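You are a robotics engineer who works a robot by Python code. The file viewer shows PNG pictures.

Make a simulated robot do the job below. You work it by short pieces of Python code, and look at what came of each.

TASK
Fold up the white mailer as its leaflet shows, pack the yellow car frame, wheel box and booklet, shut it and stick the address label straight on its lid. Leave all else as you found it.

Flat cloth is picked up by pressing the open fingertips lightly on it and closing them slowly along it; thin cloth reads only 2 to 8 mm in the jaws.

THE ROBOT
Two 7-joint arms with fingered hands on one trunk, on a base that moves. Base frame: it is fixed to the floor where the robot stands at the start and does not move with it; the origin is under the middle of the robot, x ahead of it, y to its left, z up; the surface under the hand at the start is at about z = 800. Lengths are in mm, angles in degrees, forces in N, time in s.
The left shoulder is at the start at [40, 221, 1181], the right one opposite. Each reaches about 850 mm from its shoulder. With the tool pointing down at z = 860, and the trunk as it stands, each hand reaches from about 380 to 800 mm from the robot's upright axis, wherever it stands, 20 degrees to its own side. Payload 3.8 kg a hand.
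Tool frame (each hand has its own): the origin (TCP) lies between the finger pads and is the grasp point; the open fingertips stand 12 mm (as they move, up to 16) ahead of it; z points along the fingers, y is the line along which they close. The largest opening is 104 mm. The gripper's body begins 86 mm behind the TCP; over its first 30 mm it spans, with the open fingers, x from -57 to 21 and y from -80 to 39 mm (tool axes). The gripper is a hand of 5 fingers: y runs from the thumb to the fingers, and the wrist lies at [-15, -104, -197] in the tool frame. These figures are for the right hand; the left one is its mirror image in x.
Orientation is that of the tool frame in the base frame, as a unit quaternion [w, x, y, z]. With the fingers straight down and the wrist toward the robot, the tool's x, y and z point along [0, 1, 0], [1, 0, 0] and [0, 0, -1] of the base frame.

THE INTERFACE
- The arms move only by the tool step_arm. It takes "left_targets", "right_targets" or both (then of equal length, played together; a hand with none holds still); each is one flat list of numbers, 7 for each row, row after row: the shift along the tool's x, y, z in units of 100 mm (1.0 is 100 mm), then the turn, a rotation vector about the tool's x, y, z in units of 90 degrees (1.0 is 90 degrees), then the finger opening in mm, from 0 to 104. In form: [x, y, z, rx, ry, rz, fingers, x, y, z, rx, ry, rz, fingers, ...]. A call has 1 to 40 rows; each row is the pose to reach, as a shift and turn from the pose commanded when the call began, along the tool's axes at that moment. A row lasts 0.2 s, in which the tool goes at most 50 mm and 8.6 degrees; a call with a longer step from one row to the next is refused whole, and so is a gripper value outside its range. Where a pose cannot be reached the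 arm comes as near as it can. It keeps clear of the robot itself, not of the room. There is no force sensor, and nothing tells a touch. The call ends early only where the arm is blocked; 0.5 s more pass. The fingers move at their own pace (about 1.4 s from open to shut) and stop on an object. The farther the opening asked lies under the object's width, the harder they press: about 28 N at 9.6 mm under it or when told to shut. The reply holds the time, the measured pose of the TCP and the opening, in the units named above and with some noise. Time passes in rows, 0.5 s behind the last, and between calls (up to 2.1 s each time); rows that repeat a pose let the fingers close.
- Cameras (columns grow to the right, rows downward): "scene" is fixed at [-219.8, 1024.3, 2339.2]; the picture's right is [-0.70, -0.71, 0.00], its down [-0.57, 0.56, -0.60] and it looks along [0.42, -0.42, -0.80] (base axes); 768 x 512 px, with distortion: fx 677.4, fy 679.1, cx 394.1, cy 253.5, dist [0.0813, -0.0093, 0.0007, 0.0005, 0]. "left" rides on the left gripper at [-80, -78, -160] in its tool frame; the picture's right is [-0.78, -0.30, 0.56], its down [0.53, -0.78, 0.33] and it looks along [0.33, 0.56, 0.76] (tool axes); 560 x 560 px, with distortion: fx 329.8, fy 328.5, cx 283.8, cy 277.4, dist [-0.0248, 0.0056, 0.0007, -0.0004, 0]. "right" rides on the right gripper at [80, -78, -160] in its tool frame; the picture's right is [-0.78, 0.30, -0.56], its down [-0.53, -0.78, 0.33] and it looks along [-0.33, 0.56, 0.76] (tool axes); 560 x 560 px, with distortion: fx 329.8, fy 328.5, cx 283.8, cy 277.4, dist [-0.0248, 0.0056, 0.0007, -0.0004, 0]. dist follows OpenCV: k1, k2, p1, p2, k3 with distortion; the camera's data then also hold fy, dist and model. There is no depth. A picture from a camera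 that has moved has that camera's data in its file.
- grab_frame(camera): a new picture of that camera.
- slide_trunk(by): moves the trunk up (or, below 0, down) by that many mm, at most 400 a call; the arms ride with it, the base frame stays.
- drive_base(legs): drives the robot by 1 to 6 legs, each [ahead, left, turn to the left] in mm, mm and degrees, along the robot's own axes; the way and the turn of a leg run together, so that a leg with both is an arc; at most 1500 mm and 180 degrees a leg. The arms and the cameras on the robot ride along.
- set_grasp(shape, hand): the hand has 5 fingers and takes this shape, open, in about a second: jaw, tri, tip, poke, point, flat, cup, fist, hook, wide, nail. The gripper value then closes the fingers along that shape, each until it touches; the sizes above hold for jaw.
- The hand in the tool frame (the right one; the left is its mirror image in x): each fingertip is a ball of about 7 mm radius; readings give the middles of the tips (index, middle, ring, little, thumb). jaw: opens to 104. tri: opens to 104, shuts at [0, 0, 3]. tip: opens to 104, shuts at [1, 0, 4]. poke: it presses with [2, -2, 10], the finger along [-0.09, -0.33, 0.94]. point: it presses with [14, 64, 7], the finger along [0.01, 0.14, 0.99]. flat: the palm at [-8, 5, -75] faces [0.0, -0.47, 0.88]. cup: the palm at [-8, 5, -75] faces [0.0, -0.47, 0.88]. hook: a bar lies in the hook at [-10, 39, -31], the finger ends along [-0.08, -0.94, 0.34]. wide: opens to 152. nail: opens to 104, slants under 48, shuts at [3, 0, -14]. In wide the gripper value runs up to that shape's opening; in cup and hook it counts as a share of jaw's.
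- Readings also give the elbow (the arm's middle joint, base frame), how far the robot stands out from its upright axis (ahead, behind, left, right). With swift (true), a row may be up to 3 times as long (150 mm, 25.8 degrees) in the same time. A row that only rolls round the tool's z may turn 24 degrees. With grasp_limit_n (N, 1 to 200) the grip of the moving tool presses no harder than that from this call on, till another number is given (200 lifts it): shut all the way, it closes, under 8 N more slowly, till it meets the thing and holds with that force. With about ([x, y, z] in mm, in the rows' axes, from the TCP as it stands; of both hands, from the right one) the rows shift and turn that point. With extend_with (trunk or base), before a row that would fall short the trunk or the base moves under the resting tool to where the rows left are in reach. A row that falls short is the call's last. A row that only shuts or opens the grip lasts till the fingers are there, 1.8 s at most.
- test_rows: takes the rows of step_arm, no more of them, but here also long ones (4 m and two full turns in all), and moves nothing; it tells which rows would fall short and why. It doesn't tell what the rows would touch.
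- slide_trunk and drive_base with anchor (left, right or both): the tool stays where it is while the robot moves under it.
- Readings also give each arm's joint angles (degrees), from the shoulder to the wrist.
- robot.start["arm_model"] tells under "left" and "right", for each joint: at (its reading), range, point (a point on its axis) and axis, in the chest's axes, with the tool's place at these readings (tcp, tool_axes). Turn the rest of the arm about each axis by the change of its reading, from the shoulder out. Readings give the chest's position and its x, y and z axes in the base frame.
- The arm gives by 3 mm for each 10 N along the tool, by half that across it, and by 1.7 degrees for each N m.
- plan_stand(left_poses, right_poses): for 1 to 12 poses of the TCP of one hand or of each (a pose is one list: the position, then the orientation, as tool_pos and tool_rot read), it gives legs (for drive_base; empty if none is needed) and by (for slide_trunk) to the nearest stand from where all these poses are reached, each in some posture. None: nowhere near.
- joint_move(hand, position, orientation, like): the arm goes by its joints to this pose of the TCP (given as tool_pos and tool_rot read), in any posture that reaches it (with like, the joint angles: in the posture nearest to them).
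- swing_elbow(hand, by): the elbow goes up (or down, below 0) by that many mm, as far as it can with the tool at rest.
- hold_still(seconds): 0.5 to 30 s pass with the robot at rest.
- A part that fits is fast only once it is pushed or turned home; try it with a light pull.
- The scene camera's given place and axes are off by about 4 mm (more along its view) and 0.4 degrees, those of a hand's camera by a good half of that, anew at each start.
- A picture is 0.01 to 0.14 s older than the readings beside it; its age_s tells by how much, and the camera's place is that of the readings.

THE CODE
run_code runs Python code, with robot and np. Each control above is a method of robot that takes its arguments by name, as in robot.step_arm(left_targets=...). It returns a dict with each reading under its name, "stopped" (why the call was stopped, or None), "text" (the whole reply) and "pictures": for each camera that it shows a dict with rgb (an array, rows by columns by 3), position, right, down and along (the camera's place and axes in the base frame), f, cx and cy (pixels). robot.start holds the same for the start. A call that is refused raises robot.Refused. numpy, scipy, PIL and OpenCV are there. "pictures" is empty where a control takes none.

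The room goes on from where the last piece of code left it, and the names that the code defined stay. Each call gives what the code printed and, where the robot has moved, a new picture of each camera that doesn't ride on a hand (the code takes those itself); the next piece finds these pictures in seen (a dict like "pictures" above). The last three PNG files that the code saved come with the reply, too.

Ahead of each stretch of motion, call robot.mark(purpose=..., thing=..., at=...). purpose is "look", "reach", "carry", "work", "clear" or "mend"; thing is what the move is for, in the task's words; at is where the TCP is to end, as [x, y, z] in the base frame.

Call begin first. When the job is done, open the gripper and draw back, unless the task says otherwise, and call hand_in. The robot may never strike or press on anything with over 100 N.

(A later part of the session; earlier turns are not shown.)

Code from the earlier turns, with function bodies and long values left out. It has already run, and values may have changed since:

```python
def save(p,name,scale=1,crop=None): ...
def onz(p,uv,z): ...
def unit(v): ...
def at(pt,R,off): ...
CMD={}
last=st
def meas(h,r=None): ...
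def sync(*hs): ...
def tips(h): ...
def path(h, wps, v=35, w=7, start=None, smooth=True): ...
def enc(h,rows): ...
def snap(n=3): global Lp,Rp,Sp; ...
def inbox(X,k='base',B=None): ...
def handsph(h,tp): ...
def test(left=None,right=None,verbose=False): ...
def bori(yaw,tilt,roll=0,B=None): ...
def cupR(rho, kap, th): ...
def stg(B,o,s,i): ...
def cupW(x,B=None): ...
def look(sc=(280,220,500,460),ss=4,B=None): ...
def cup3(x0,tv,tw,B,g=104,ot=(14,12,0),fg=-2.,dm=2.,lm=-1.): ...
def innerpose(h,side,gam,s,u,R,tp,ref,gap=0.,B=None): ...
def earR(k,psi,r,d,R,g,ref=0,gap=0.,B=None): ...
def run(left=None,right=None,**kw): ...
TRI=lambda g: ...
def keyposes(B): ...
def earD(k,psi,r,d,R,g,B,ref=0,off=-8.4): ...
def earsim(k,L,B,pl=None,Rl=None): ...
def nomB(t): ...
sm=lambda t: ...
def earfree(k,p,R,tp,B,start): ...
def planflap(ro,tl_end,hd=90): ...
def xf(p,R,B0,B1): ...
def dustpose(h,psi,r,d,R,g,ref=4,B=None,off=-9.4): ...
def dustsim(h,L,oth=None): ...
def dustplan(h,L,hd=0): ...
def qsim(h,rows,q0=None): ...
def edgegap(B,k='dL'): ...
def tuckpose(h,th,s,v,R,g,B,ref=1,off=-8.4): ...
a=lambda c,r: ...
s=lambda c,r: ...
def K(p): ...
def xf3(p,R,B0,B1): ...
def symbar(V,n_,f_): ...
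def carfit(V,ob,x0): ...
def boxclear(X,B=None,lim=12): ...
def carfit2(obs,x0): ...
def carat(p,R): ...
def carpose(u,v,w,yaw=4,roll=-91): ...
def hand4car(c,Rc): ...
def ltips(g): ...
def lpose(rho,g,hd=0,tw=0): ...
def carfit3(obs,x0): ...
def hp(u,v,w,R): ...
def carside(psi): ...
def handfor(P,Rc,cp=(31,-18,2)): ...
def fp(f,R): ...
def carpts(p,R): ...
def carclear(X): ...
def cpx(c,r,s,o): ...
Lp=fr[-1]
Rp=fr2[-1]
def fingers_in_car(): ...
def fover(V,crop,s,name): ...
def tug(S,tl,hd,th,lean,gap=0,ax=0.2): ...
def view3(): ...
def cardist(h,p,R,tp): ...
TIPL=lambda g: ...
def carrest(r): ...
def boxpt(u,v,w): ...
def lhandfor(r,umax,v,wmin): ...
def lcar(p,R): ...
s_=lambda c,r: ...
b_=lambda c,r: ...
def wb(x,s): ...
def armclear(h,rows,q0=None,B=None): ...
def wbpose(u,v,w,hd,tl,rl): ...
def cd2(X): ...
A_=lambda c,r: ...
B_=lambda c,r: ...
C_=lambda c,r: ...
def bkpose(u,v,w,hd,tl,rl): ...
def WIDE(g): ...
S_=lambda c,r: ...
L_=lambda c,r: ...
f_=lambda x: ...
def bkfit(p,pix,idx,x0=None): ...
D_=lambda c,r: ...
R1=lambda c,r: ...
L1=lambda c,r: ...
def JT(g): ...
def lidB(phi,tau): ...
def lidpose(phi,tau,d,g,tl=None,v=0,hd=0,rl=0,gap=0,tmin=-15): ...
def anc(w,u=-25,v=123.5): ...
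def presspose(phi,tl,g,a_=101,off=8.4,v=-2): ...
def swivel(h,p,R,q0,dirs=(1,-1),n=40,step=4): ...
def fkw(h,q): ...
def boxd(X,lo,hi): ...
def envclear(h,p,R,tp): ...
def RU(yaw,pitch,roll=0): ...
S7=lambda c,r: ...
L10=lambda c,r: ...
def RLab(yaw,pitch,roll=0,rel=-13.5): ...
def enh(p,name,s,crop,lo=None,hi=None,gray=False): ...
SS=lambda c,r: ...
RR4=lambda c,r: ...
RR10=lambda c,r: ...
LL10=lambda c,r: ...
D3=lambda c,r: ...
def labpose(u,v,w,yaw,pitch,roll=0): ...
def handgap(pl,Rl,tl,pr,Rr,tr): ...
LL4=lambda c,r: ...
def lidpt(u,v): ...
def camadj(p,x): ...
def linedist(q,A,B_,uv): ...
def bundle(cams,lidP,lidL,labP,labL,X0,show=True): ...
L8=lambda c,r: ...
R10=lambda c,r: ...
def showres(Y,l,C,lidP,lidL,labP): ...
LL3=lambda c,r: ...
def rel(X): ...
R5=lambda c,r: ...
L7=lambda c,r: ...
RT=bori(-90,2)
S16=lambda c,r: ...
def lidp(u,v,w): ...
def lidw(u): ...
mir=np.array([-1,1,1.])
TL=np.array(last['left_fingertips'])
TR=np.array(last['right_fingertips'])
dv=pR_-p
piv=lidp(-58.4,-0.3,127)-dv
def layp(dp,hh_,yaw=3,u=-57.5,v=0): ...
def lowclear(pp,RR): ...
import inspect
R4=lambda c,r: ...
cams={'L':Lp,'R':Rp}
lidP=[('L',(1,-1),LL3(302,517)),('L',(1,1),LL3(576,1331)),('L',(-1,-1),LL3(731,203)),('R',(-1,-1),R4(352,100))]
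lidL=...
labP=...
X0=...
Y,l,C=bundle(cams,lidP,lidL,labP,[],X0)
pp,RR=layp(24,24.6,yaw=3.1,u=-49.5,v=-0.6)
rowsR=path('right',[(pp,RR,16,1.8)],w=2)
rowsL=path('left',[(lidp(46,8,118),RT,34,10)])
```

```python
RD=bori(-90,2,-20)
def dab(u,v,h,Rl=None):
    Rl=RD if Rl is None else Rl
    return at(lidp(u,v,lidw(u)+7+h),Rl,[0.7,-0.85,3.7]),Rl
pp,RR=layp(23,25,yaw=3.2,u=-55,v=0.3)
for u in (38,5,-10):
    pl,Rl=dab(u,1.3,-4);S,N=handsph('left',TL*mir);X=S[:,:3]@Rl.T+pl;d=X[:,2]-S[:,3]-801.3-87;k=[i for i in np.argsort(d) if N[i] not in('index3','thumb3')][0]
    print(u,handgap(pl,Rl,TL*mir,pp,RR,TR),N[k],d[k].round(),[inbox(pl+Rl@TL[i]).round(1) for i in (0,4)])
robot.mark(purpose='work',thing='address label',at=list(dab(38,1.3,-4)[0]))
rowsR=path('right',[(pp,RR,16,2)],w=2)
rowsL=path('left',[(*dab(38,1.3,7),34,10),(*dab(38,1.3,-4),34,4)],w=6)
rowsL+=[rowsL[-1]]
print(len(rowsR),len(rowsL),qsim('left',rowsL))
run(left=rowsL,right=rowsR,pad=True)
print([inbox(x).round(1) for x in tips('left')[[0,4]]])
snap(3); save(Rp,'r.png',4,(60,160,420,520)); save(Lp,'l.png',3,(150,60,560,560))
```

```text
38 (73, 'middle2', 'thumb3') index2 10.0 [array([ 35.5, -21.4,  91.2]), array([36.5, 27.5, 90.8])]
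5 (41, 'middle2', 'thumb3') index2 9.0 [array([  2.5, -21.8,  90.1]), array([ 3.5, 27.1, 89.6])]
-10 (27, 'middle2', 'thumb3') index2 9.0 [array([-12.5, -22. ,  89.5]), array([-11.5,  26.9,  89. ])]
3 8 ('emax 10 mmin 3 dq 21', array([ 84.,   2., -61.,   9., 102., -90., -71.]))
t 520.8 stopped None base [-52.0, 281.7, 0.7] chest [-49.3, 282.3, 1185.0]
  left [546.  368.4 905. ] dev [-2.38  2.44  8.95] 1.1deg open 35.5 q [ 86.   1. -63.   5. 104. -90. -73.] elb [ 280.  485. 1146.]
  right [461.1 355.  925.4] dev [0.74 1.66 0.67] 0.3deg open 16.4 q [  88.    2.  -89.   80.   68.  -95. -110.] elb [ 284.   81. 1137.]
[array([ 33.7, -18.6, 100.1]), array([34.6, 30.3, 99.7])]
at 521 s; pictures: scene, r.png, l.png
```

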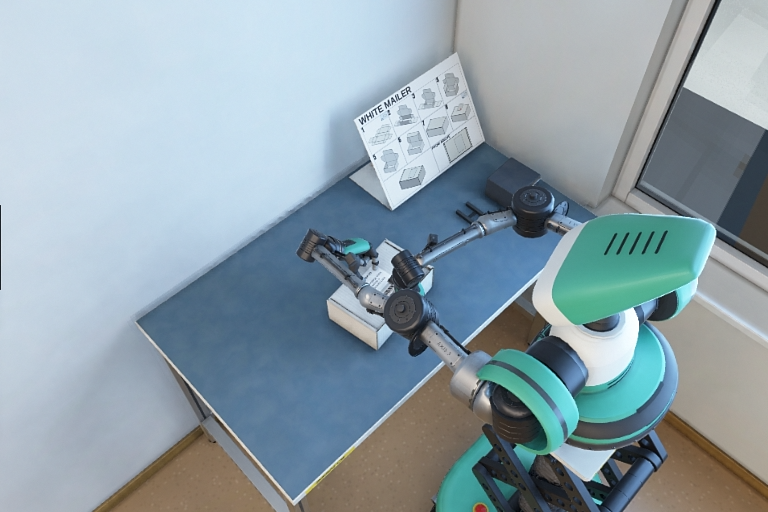

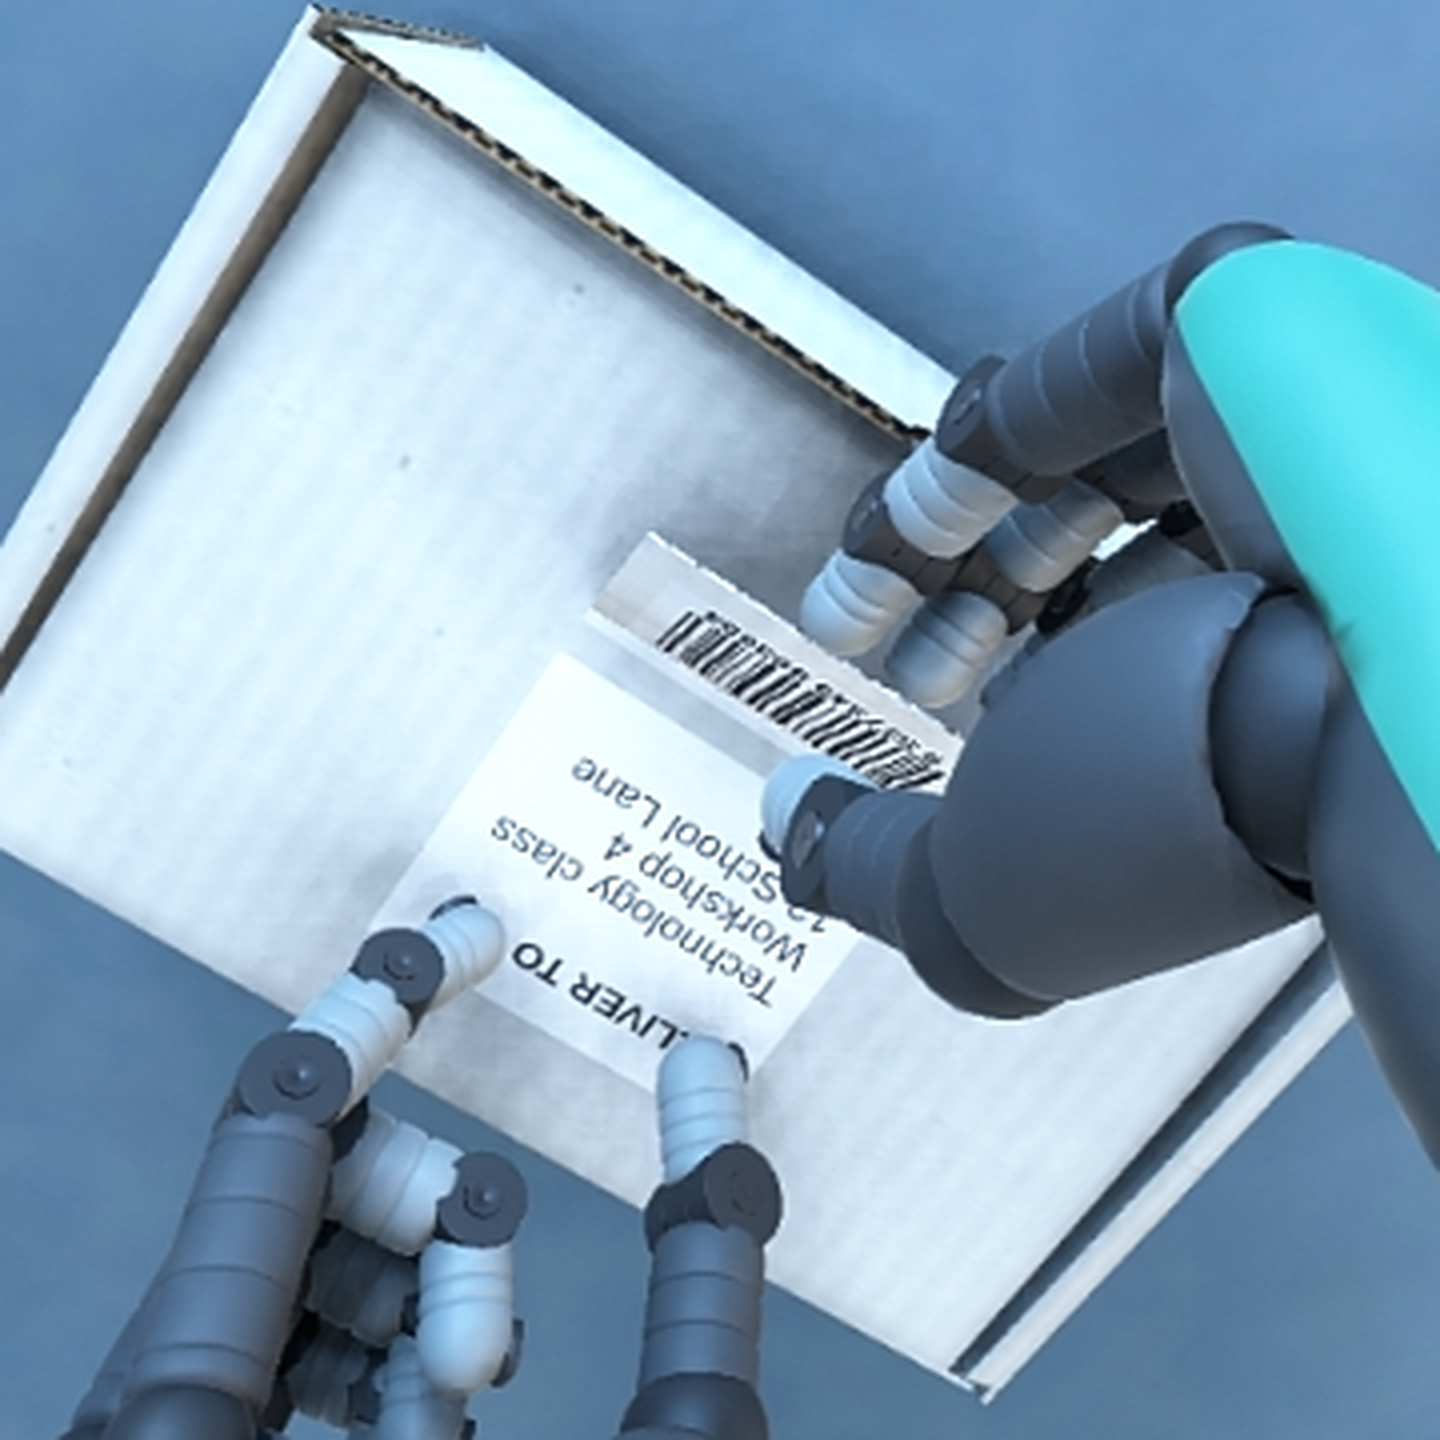

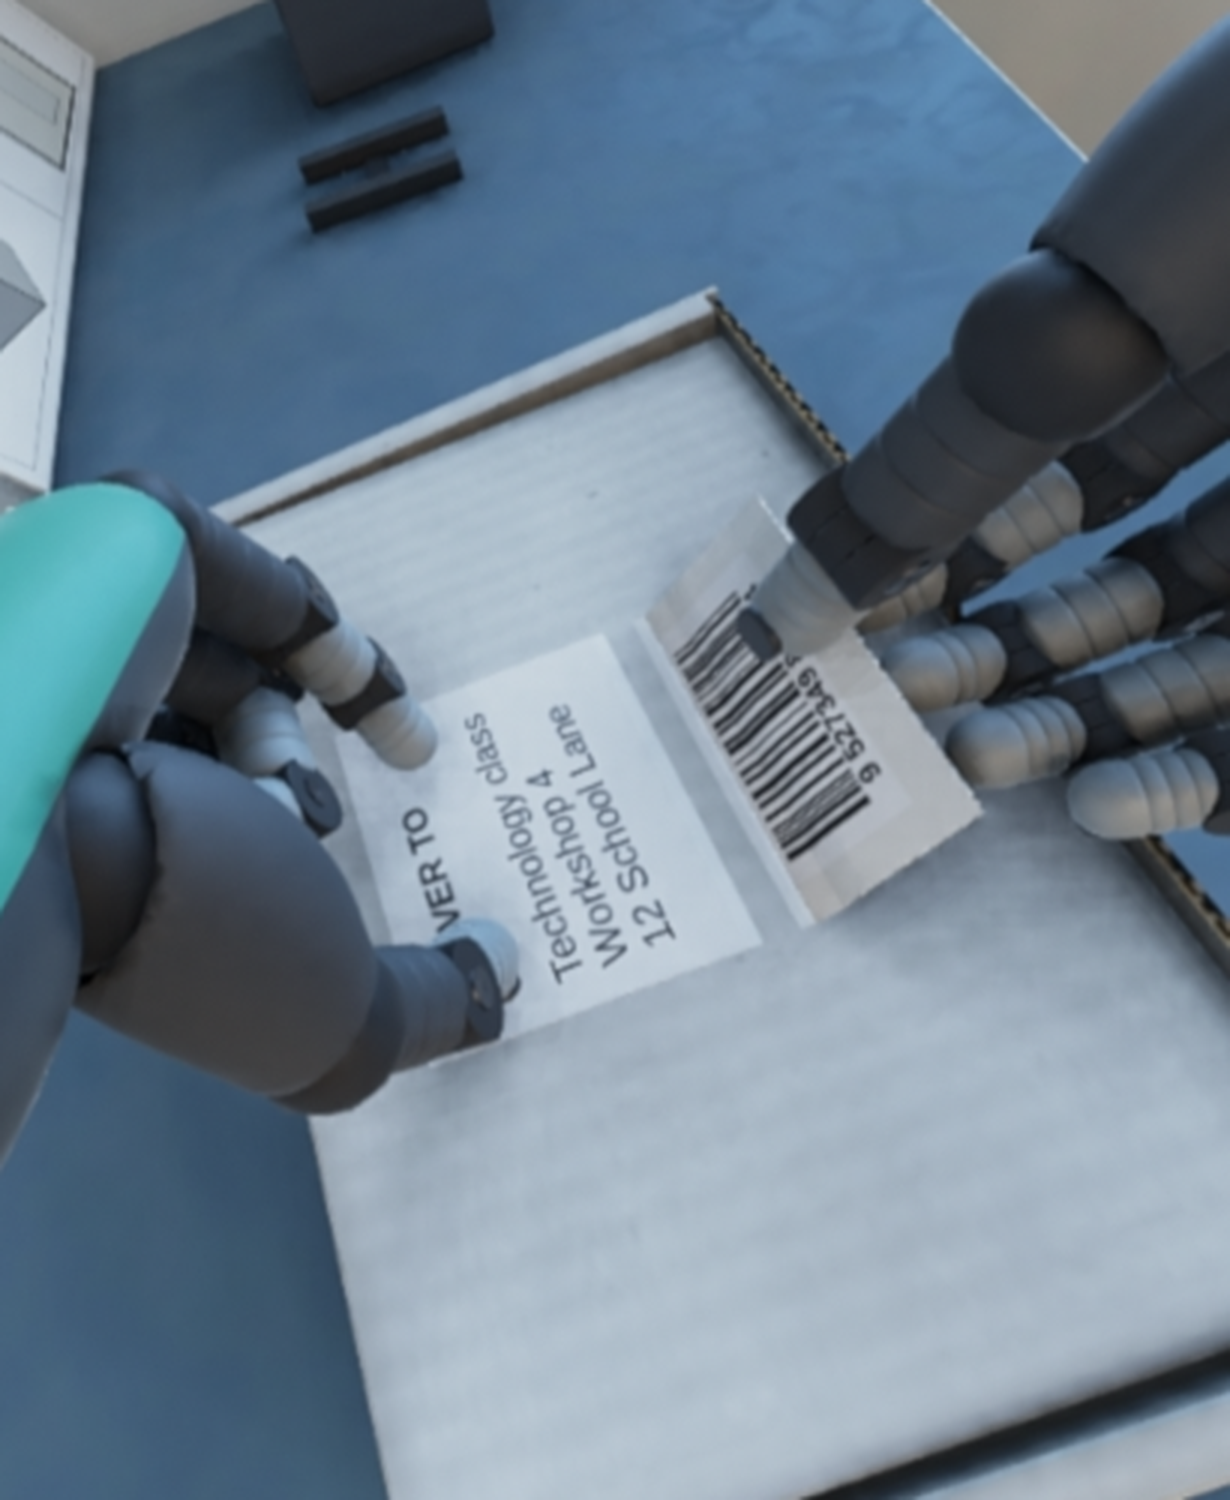

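```python
print(last['text'][:600])
cams={'L':Lp,'R':Rp}
lidP=[('L',(-1,-1),LL3(717,333)),('R',(-1,-1),R4(368,82)),('R',(1,1),R4(950,1372))]
lidL=[('R',(1,-1),(1,1),R4(0,853)),('R',(1,-1),(1,1),R4(600,1187)),('R',(1,-1),(-1,-1),R4(0,692)),('R',(1,1),(-1,1),R4(1300,955)),('L',(1,1),(-1,1),LL3(1228,1345)),('L',(1,1),(-1,1),LL3(800,1498)),('L',(1,1),(1,-1),LL3(385,1498)),('L',(1,1),(1,-1),LL3(312,1125)),('L',(1,-1),(-1,-1),LL3(240,527))]
labP=[('L','gR',LL3(604,633)),('R','gR',R4(558,652)),('L','kR',LL3(643,618)),('R','kR',R4(590,606)),('L','nR',LL3(760,497)),('R','nR',R4(651,532)),('L','t1r',LL3(470,715)),('R','t1r',R4(494,826))]
X0={n:np.array([0,-38,95.]) for n in ['gR','kR','nR','t1r']}
Y,l,C=bundle(cams,lidP,lidL,labP,[],X0)
print([rel(x) for x in tips('right')],[rel(x) for x in tips('left')[[0,4]]])
for rl in (0,-8,-14,-20):
  for u in (20,5,-5,-12):
    Rl=bori(-90,2,rl);pl,_=dab(u-3,1.3,-4,Rl)
    print(rl,u,handgap(pl,Rl,TL*mir,*CMD['right'],TR),qsim('left',[(pl,Rl,34)]*4))
```

```text
time: 520.8
left_tool_pos: [546.0, 368.4, 905.0]
left_tool_rot: [0.03, 0.983, 0.082, -0.162]
left_opening: 35.5
left_shape: tip
left_fingertips: [[0.2, 23.6, 4.5], [8.6, -3.5, -47.2], [25.3, -7.4, -54.8], [35.6, -7.6, -62.1], [1.3, -25.3, 2.9]]
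left_joint angles: [85.8, 0.6, -62.8, 5.3, 104.2, -90.1, -73.4]
left_elbow: [279.6, 485.2, 1145.7]
left hand out of reach, approached as far as the arm can: row 5 (row 5: the arm is stretched; short by 4.0 mm and 1.0 degrees)
right_tool_pos: [461.1, 355.0, 925.4]
right_tool_rot: [-0.249, 0.705, -0.575, 0.331]
right_opening: 16.4
right_shape: wide
right_
lid [ -1.9   1.7  -0.  155.4 225.7   6.5] maxres 0.89
gR rel. lid centre [-12.9 -36.6  85.8]
kR rel. lid centre [-22.7 -36.7  84.6]
nR rel. lid centre [-50.4 -36.  111.4]
t1r rel. lid centre [ 22.  -28.5  87.9]
[array([-56.2,  -5.8, 111.6]), array([-55.9,  11.9, 109.3]), array([-59.4,  29.8, 107.6]), array([-67.5,  45.6, 111.1]), array([-36.5,   5.2, 134.1])] [array([ 35.5, -20.3, 100.1]), array([36.5, 28.6, 99.7])]
0 20 (8, 'camera', 'flange') ('emax 1141 mmin 0 dq 56', array([ 150.,  -23.,  -68.,    2.,   98., -107., -172.]))
0 5 (0, 'camera', 'flange') ('emax 1136 mmin 0 dq 56', array([ 146.,  -23.,  -69.,    2.,   97., -106., -172.]))
0 -5 (-5, 'camera', 'flange') ('emax 1134 mmin 0 dq 56', array([ 144.,  -23.,  -70.,    2.,   97., -105., -172.]))
0 -12 (-6, 'camera', 'flange') ('emax 1133 mmin 0 dq 56', array([ 142.,  -23.,  -70.,    2.,   97., -105., -172.]))
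-8 20 (28, 'camera', 'flange') ('emax 1026 mmin 0 dq 38', array([ 147.,  -23.,  -75.,    2.,   92., -115., -172.]))
-8 5 (17, 'camera', 'flange') ('emax 1031 mmin 0 dq 39', array([ 143.,  -23.,  -75.,    2.,   92., -114., -172.]))
-8 -5 (10, 'camera', 'flange') ('emax 1043 mmin 0 dq 41', array([ 141.,  -23.,  -75.,    2.,   92., -113., -172.]))
-8 -12 (5, 'camera', 'flange') ('emax 1051 mmin 0 dq 42', array([ 140.,  -23.,  -75.,    2.,   92., -112., -172.]))
-14 20 (45, 'camera', 'flange') ('emax 867 mmin 0 dq 52', array([ 108.,  -23.,  -71.,    2.,   96., -104., -119.]))
-14 5 (33, 'camera', 'flange') ('emax 898 mmin 0 dq 53', array([ 112.,  -23.,  -74.,    2.,   94., -108., -128.]))
-14 -5 (24, 'ring1', 'thumb3') ('emax 918 mmin 0 dq 52', array([ 116.,  -23.,  -75.,    2.,   93., -111., -135.]))
-14 -12 (17, 'ring1', 'thumb3') ('emax 932 mmin 0 dq 51', array([ 118.,  -23.,  -76.,    2.,   92., -112., -139.]))
-20 20 (53, 'middle2', 'thumb3') ('emax 655 mmin 0 dq 23', array([ 109.,  -23.,  -65.,    2.,  100., -103., -118.]))
-20 5 (38, 'middle2', 'thumb3') ('emax 721 mmin 0 dq 30', array([ 110.,  -23.,  -67.,    2.,  100., -105., -122.]))
-20 -5 (29, 'middle2', 'thumb3') ('emax 764 mmin 0 dq 35', array([ 110.,  -23.,  -68.,    2.,   99., -106., -123.]))
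-20 -12 (22, 'middle2', 'thumb3') ('emax 791 mmin 0 dq 38', array([ 110.,  -23.,  -69.,    2.,   98., -106., -124.]))
at 521 s; pictures: none, as the robot has not moved
```

```python
LID=dict(u=-1.9,v=1.6,yaw=0.2)
Ul=unit(lidp(1,0,0)-lidp(0,0,0));Vl=np.cross([0,0,1],Ul)
rowsL=path('left',[(*dab(28,1.3,6),34,12),(*dab(-2,1.3,6),34,14),(*dab(-4,1.3,-4.5),34,4)],w=6)
rowsL+=[rowsL[-1]]
print(handgap(*rowsL[-1][:2],TL*mir,*CMD['right'],TR))
if test(left=rowsL):
    robot.mark(purpose='work',thing='address label',at=list(rowsL[-1][0]))
    run(left=rowsL)
    print([rel(x) for x in tips('left')[[0,4]]], last['text'][300:700])
    snap(3); save(Rp,'r.png',4,(60,160,420,520)); save(Lp,'l.png',3,(150,60,560,560))
```

```text
(33, 'middle2', 'thumb3')
left 7 rows: every row is in reach
t 522.3 stopped None base [-52.0, 281.6, 0.7] chest [-49.3, 282.5, 1185.2]
  left [505.3 361.8 904.3] dev [-1.75  2.66 10.25] 1.3deg open 35.5 q [ 73.  22. -60.  53. 102. -84. -52.] elb [ 251.  593. 1085.]
  right [460.7 355.  925.5] dev [0.34 1.66 0.77] 0.3deg open 16.4 q [  88.    2.  -89.   80.   68.  -95. -110.] elb [ 284.   81. 1137.]
[array([ -5.6, -20.4,  99.4]), array([-4.8, 28.6, 99. ])] .2, -51.7]
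left_elbow: [250.6, 592.7, 1085.2]
right_tool_pos: [460.7, 355.0, 925.5]
right_tool_rot: [-0.249, 0.705, -0.575, 0.331]
right_opening: 16.4
right_shape: wide
right_fingertips: [[7.3, 14.7, 4.6], [-10.5, 14.3, 3.7], [-28.3, 15.9, -0.4], [-42.9, 17.1, -11.1], [-0.2, -16.2, 2.8]]
right_joint angles: [87.5, 2.5, -89.3, 80.3, 67.7, -95.0, -110.1]
right_elbow: [283.6, 80.7, 1136.6]
left joint
at 522 s; pictures: scene, r.png, l.png
```

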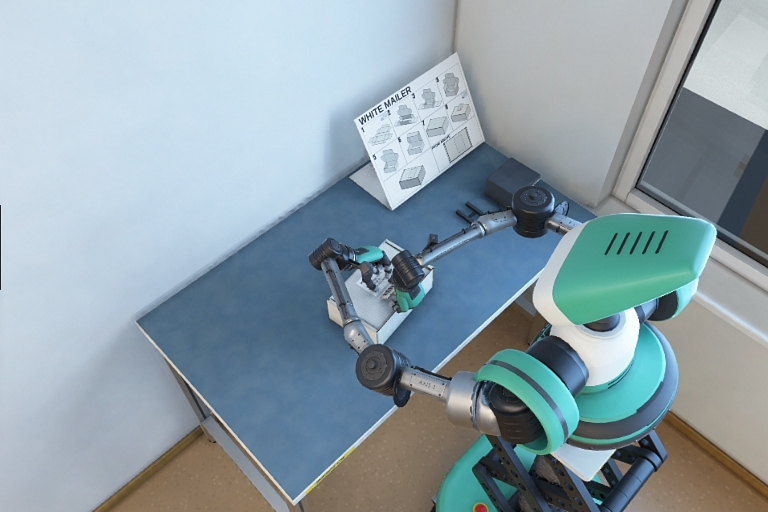

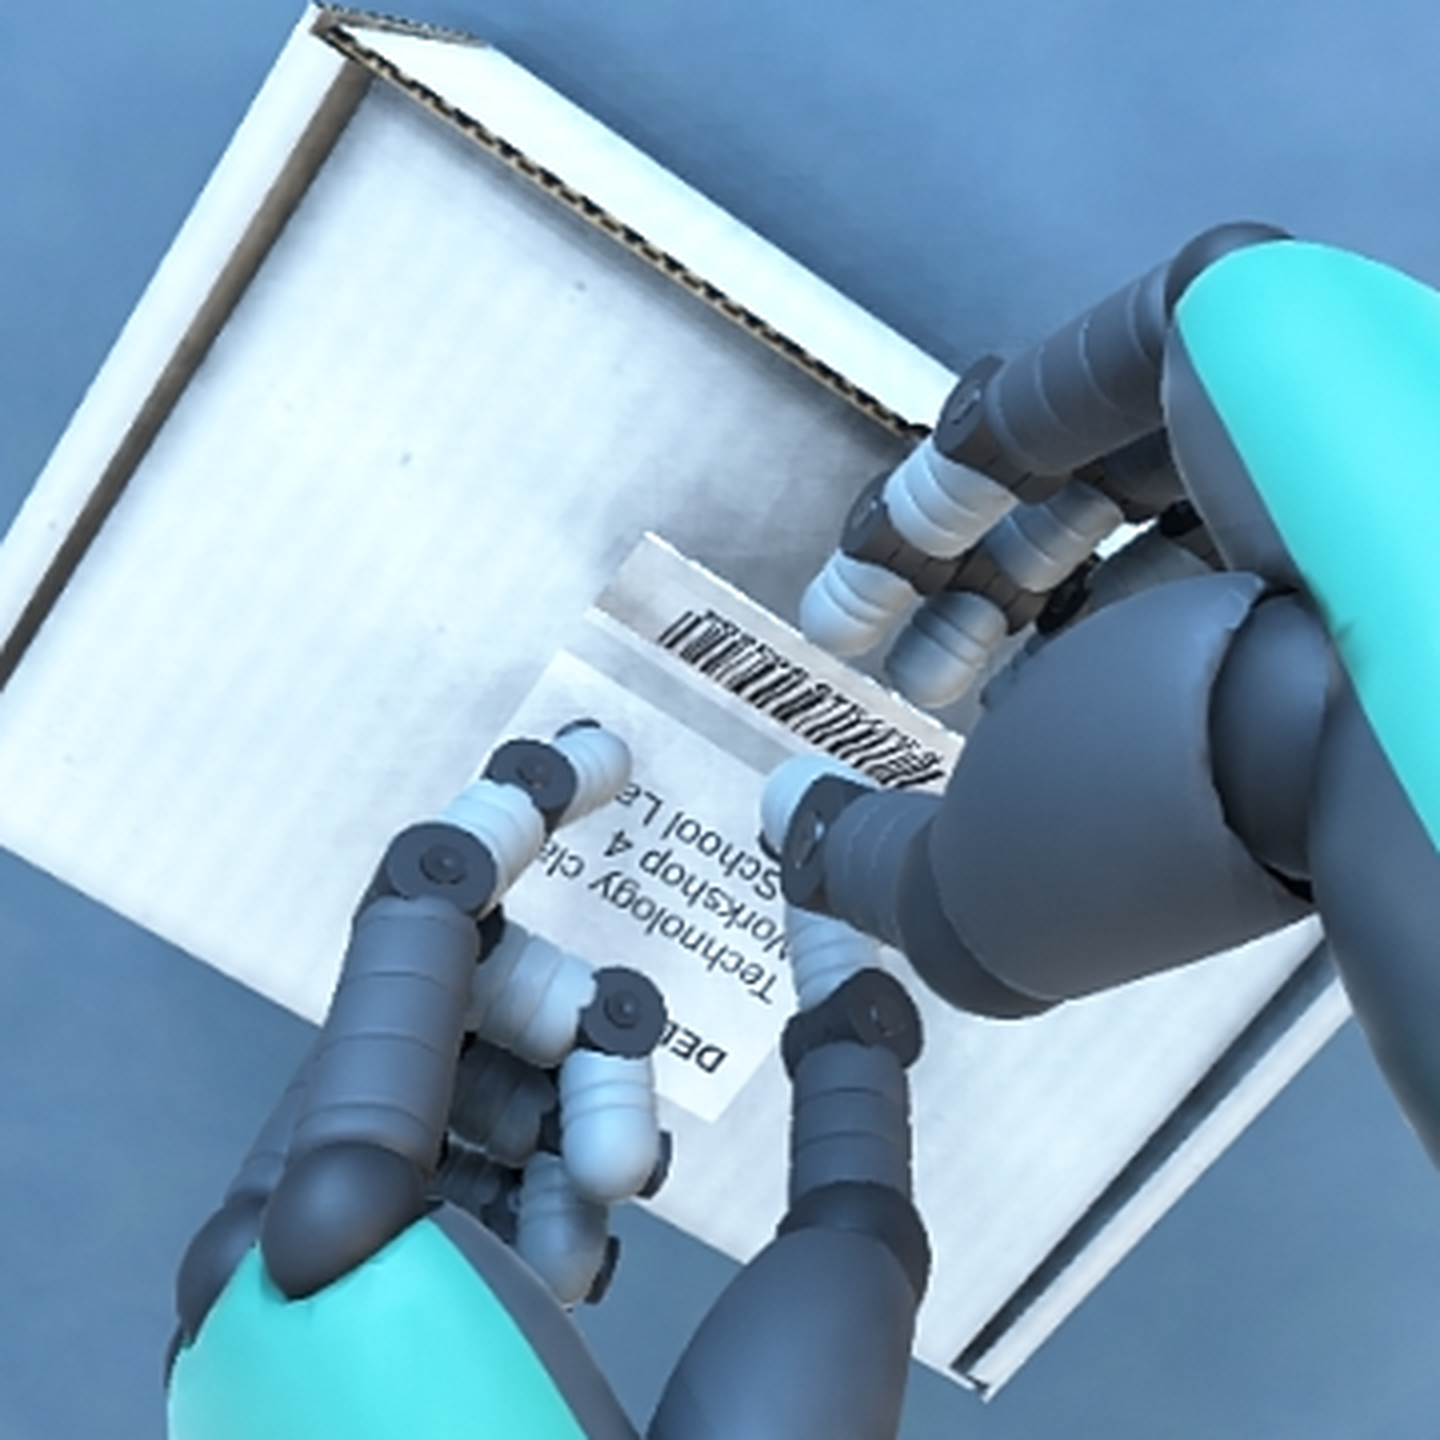

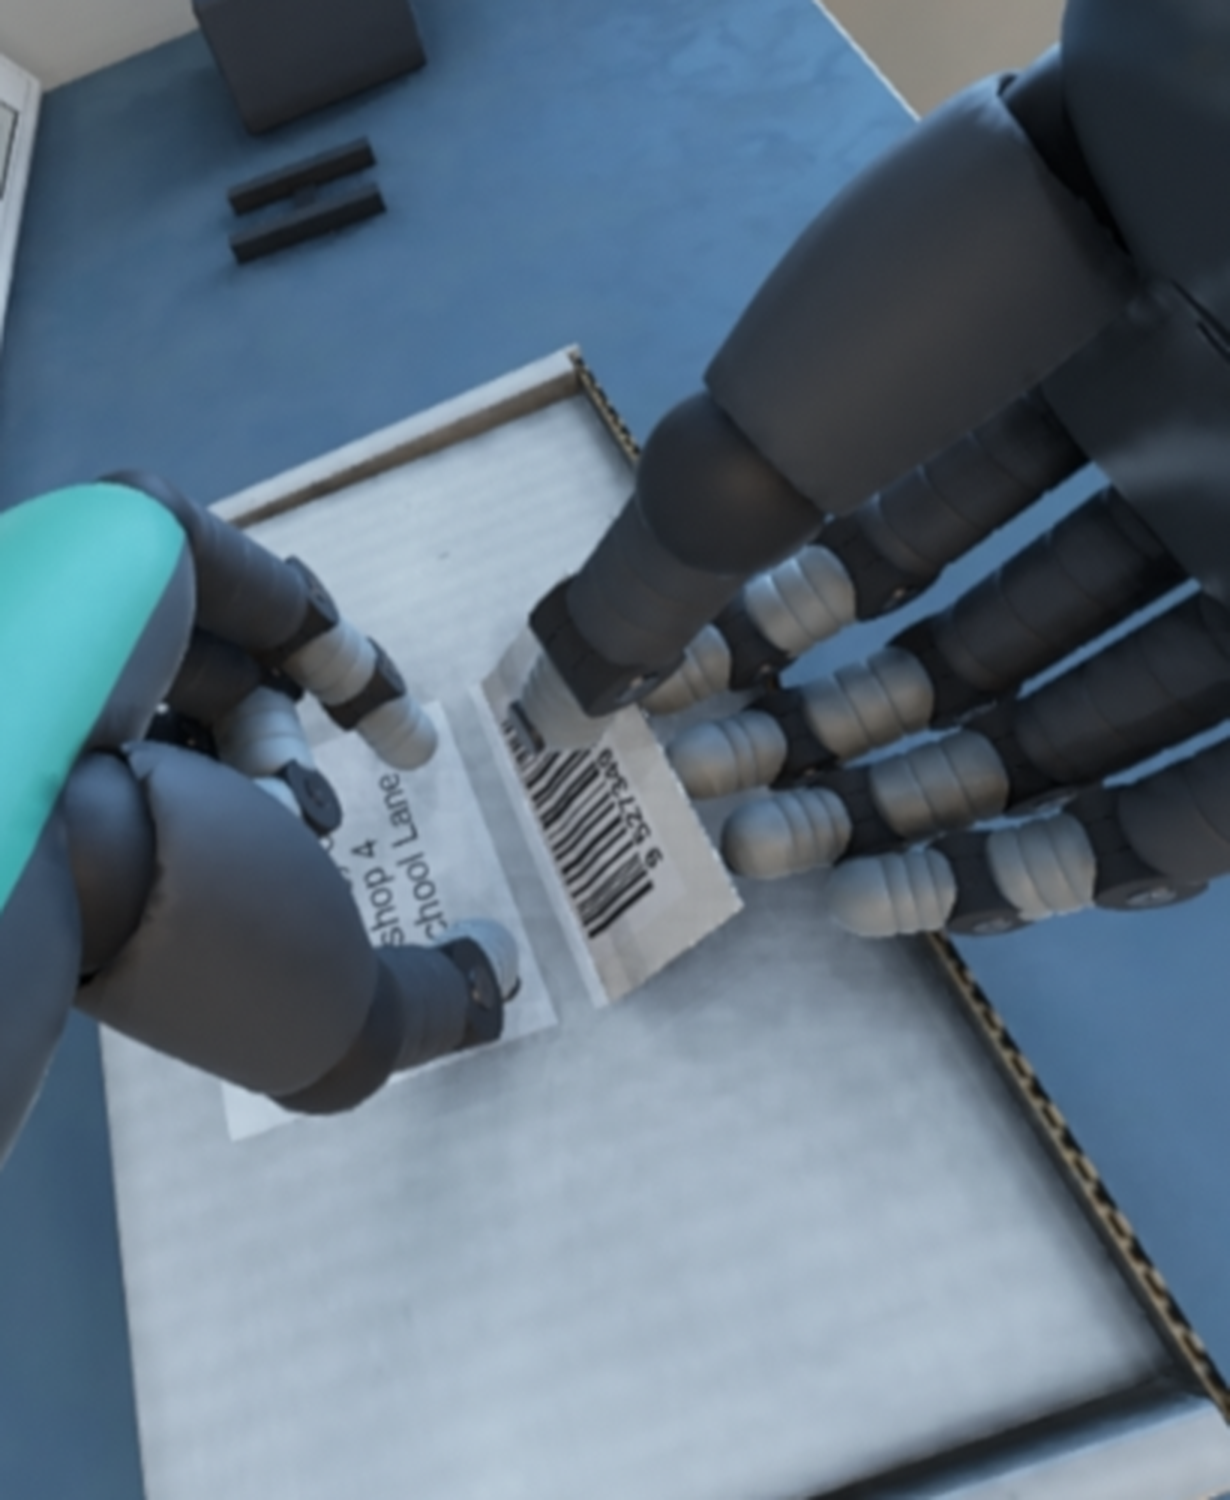

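```python
pr_,Rr_=CMD['right']; pl,Rl=CMD['left']
tgt=pr_-8*Ul+[0,0,1]
print(lowclear(tgt,Rr_))
robot.mark(purpose='clear',thing='address label',at=list(tgt))
rowsR=path('right',[(tgt,Rr_,16,2.7)])
rowsL=path('left',[(pl+[0,0,3],Rl,34,1)])
run(left=rowsL,right=rowsR)
print([rel(x) for x in tips('left')[[0,4]]],[rel(x) for x in tips('right')],last['right_fingertips'])
snap(3); save(Rp,'r.png',4,(60,160,420,520)); save(Lp,'l.png',3,(150,60,560,560))
```

```text
(np.float64(16.6), 'ring3', np.float64(7.8), 'ring2')
t 523.4 stopped None base [-52.0, 281.6, 0.7] chest [-49.3, 282.7, 1185.2]
  left [504.7 362.2 907.8] dev [-2.35  3.06 10.75] 1.3deg open 35.5 q [ 73.  22. -60.  52. 102. -84. -52.] elb [ 252.  592. 1084.]
  right [452.5 352.2 926.1] dev [0.03 0.16 0.37] 0.3deg open 16.4 q [  87.    3.  -89.   82.   68.  -96. -109.] elb [ 283.   77. 1140.]
[array([ -6.2, -19.9, 102.9]), array([ -5.3,  29.1, 102.5])] [array([-65.3,  -6.7, 112.9]), array([-64.9,  10.5, 110. ]), array([-68.3,  28.4, 108.3]), array([-76.5,  44.2, 111.8]), array([-45.4,   3.8, 134.8])] [[6.9, 14.3, 4.0], [-10.5, 14.3, 3.7], [-28.3, 15.9, -0.4], [-42.9, 17.1, -11.1], [-0.2, -16.2, 2.8]]
at 523 s; pictures: scene, r.png, l.png
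```

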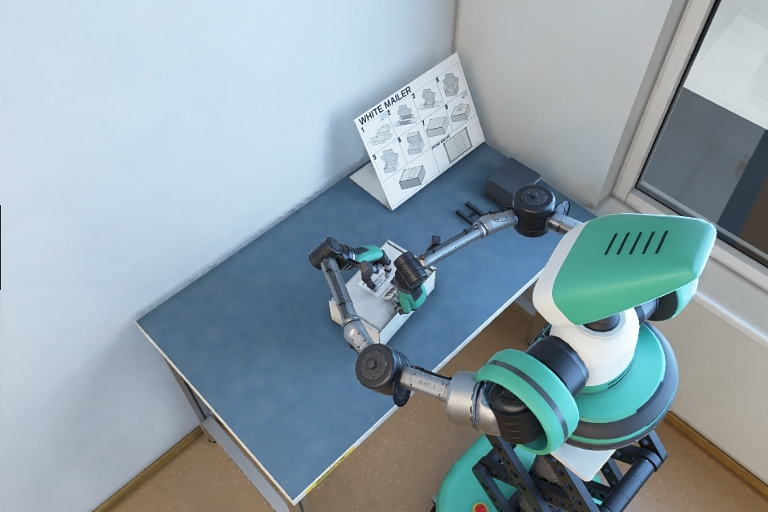

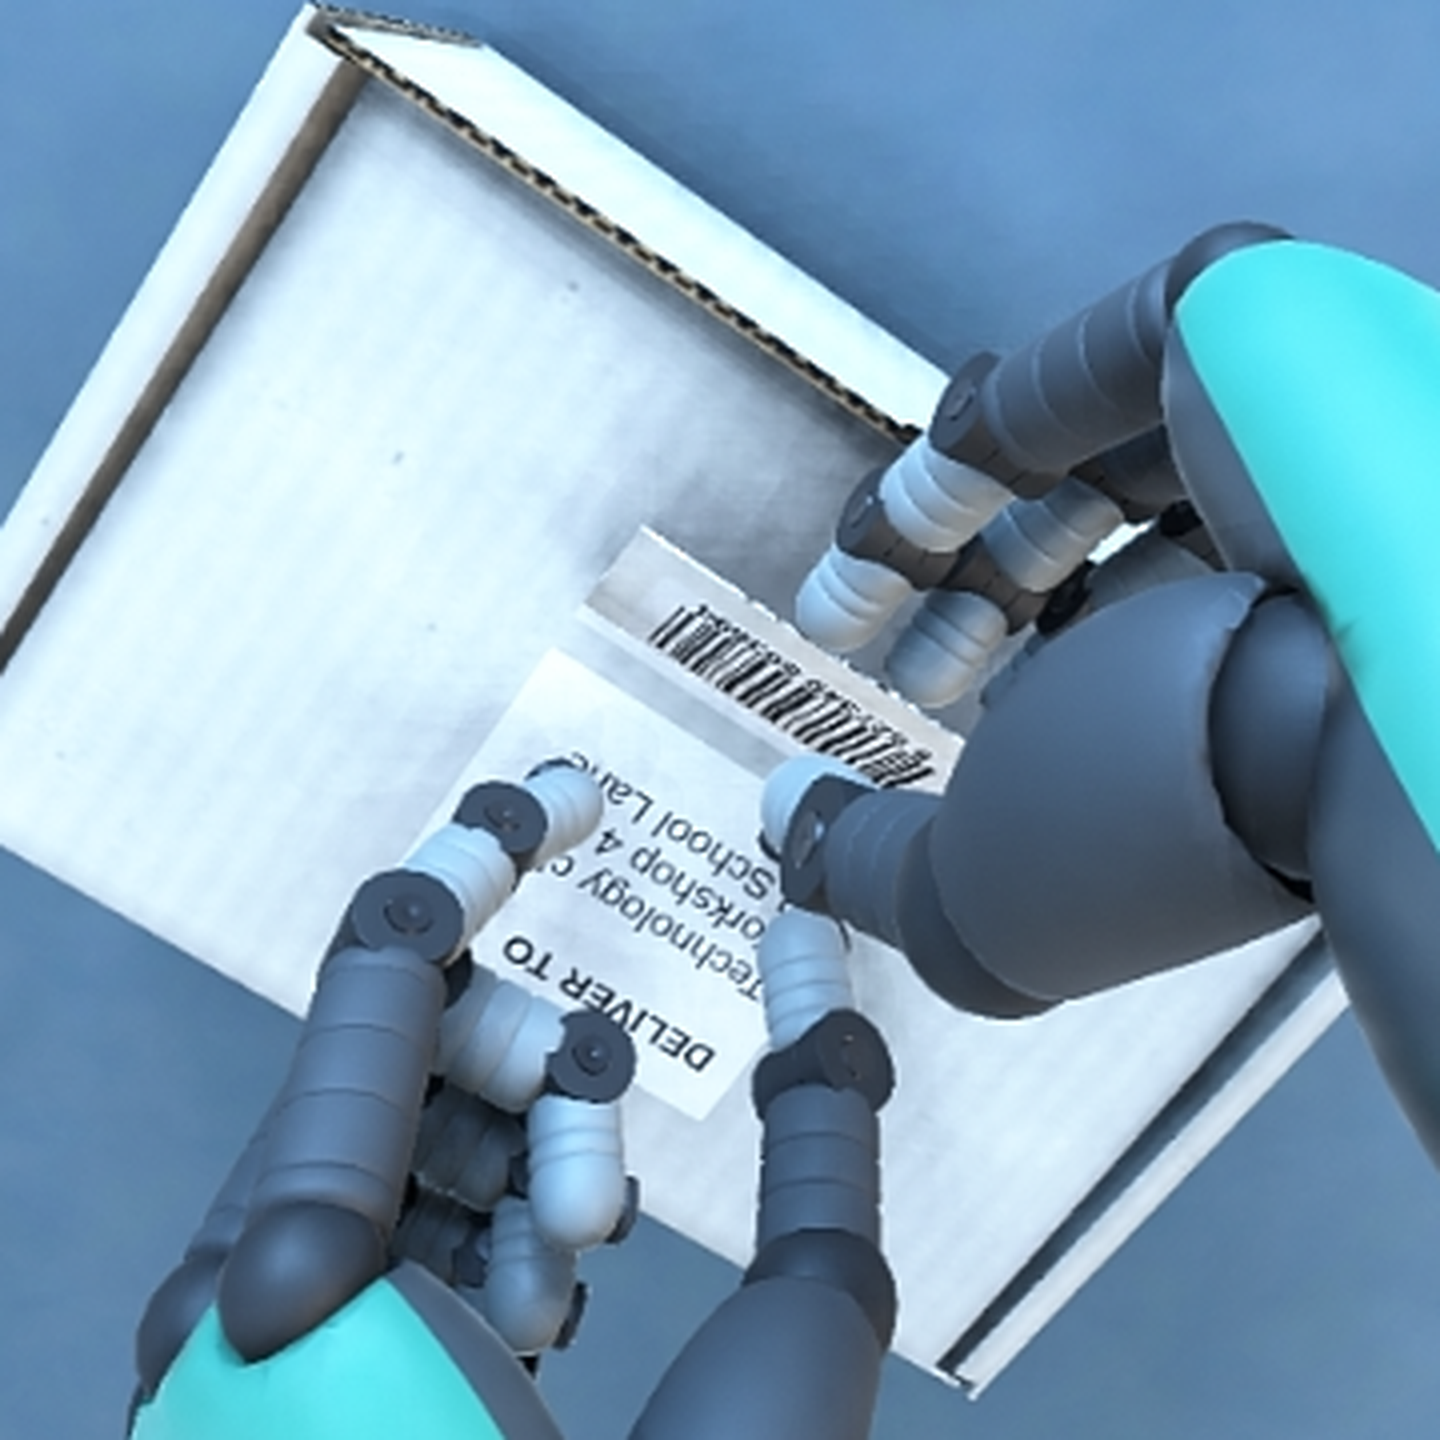

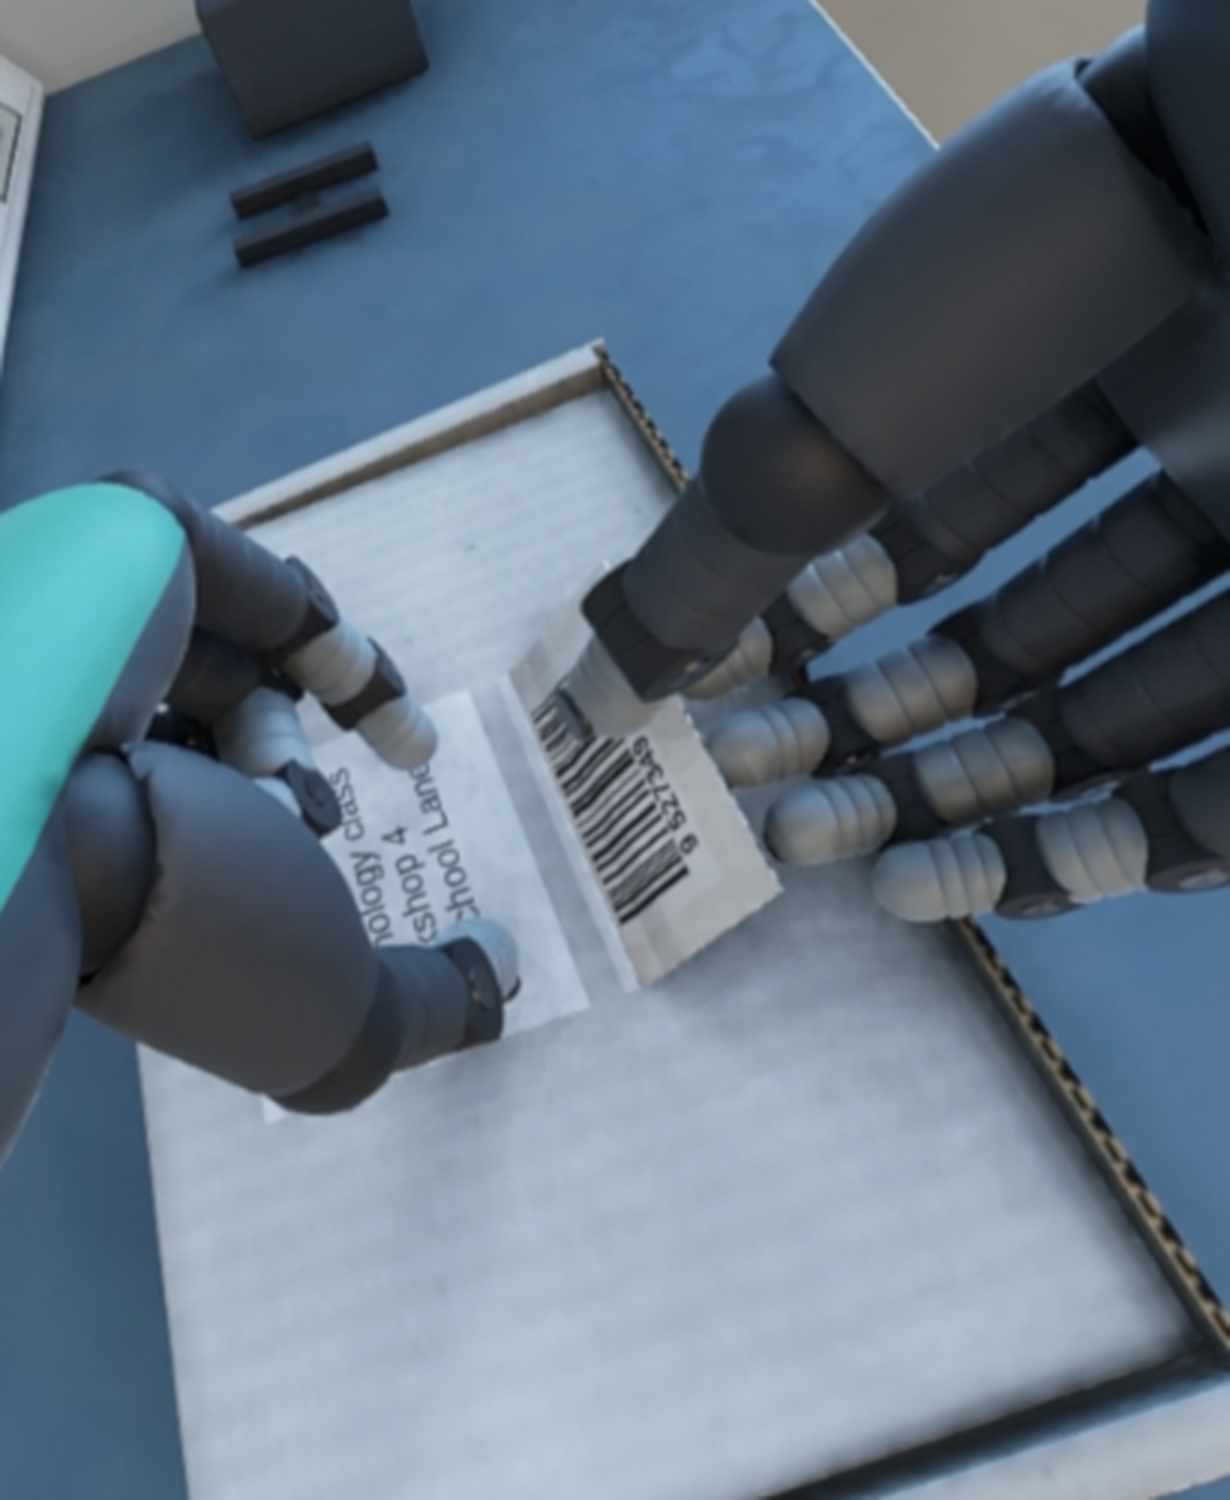

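```python
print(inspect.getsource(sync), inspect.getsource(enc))
cams={'L':Lp,'R':Rp}
lidP=[('L',(-1,-1),LL3(603,385)),('R',(-1,-1),R4(364,82)),('R',(1,1),R4(936,1368))]
lidL=[('R',(1,-1),(1,1),R4(0,848)),('R',(1,-1),(1,1),R4(700,1238)),('R',(1,-1),(-1,-1),R4(0,672)),('R',(1,1),(-1,1),R4(1300,940)),('L',(1,1),(-1,1),LL3(1190,1337)),('L',(1,1),(-1,1),LL3(765,1498)),('L',(1,1),(1,-1),LL3(188,1498)),('L',(1,1),(1,-1),LL3(139,1050)),('L',(1,-1),(-1,-1),LL3(245,527))]
labP=[('L','gR',LL3(467,690)),('R','gR',R4(552,648)),('L','kR',LL3(508,677)),('R','kR',R4(583,603)),('L','nR',LL3(606,560)),('R','nR',R4(641,525)),('L','fL',LL3(268,1122)),('R','fL',R4(701,1121))]
X0={n:np.array([0,-38,95.]) for n in ['gR','kR','nR','fL']}
Y,l,C=bundle(cams,lidP,lidL,labP,[],X0)
print([rel(x) for x in tips('right')],[rel(x) for x in tips('left')[[0,4]]])
```

```text
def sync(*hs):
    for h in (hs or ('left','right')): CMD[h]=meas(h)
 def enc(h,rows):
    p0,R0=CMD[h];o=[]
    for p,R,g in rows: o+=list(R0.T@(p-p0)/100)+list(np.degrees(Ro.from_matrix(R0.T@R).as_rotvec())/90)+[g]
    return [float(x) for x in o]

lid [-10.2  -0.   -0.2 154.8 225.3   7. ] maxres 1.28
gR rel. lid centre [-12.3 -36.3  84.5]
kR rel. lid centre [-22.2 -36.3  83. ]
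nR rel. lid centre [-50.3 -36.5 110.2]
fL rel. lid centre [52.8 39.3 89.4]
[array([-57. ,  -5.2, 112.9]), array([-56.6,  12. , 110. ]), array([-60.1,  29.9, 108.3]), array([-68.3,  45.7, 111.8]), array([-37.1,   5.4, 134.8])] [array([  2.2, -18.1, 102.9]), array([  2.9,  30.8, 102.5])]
at 523 s; pictures: none, as the robot has not moved
```

```python
LID=dict(u=-10.2,v=0.0,yaw=-0.1)
Ul=unit(lidp(1,0,0)-lidp(0,0,0));Vl=np.cross([0,0,1],Ul)
sync('left')
rowsL=path('left',[(*dab(-5,1.3,4),34,8),(*dab(-5,1.3,-6.5),34,4)],w=6)
rowsL+=[rowsL[-1]]
print(handgap(*rowsL[-1][:2],TL*mir,*CMD['right'],TR))
if test(left=rowsL):
    robot.mark(purpose='work',thing='address label',at=list(rowsL[-1][0]))
    run(left=rowsL)
    print([rel(x) for x in tips('left')[[0,4]]],last['left_fingertips'])
    dz=(meas('left')[0]-CMD['left'][0])[2]
    if 3<dz<10:
        pr_,Rr_=CMD['right'];tgt=pr_-8*Ul+[0,0,1]
        robot.mark(purpose='clear',thing='address label',at=list(tgt))
        run(right=path('right',[(tgt,Rr_,16,2.7)]))
        print([rel(x) for x in tips('left')[[0,4]]],[rel(x) for x in tips('right')],last['right_fingertips'])
    snap(3); save(Rp,'r.png',4,(60,160,420,520)); save(Lp,'l.png',3,(150,60,560,560))
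```

```text
(32, 'ring1', 'thumb3')
left 5 rows: every row is in reach
t 524.5 stopped None base [-52.0, 281.7, 0.7] chest [-51.8, 283.0, 1186.4]
  left [499.7 354.7 900.7] dev [ 1.57 -1.4   8.69] 0.6deg open 35.9 q [ 72.  21. -60.  52. 102. -85. -52.] elb [ 251.  584. 1084.]
  right [451.6 352.5 926.3] dev [-0.87  0.46  0.57] 0.3deg open 16.4 q [  87.    3.  -89.   82.   68.  -96. -109.] elb [ 284.   77. 1139.]
[array([ -4.2, -24.8,  95.8]), array([-5.4, 24.9, 96.1])] [[0.2, 23.6, 4.5], [8.6, -3.5, -47.2], [25.3, -7.4, -54.8], [35.6, -7.6, -62.1], [-1.2, -26.0, 3.1]]
t 526.3 stopped None base [-52.0, 281.6, 0.7] chest [-51.8, 283.1, 1186.2]
  left [499.6 354.2 899.8] dev [ 1.47 -1.9   7.79] 0.6deg open 36.8 q [ 72.  21. -60.  52. 102. -85. -51.] elb [ 251.  584. 1084.]
  right [444.6 352.8 927. ] dev [0.03 2.01 0.27] 0.3deg open 16.4 q [  87.    4.  -89.   84.   68.  -96. -108.] elb [ 283.   76. 1138.]
[array([ -4.3, -25.2,  94.8]), array([-4.3, 23.4, 95. ])] [array([-64.8,  -2.8, 113.2]), array([-64.3,  13.8, 110.9]), array([-67.8,  31.7, 109.2]), array([-76.1,  47.5, 112.7]), array([-44.8,   7.2, 135.7])] [[6.2, 14.8, 4.3], [-10.5, 14.3, 3.7], [-28.3, 15.9, -0.4], [-42.9, 17.1, -11.1], [-0.2, -16.2, 2.8]]
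at 526 s; pictures: scene, r.png, l.png
```

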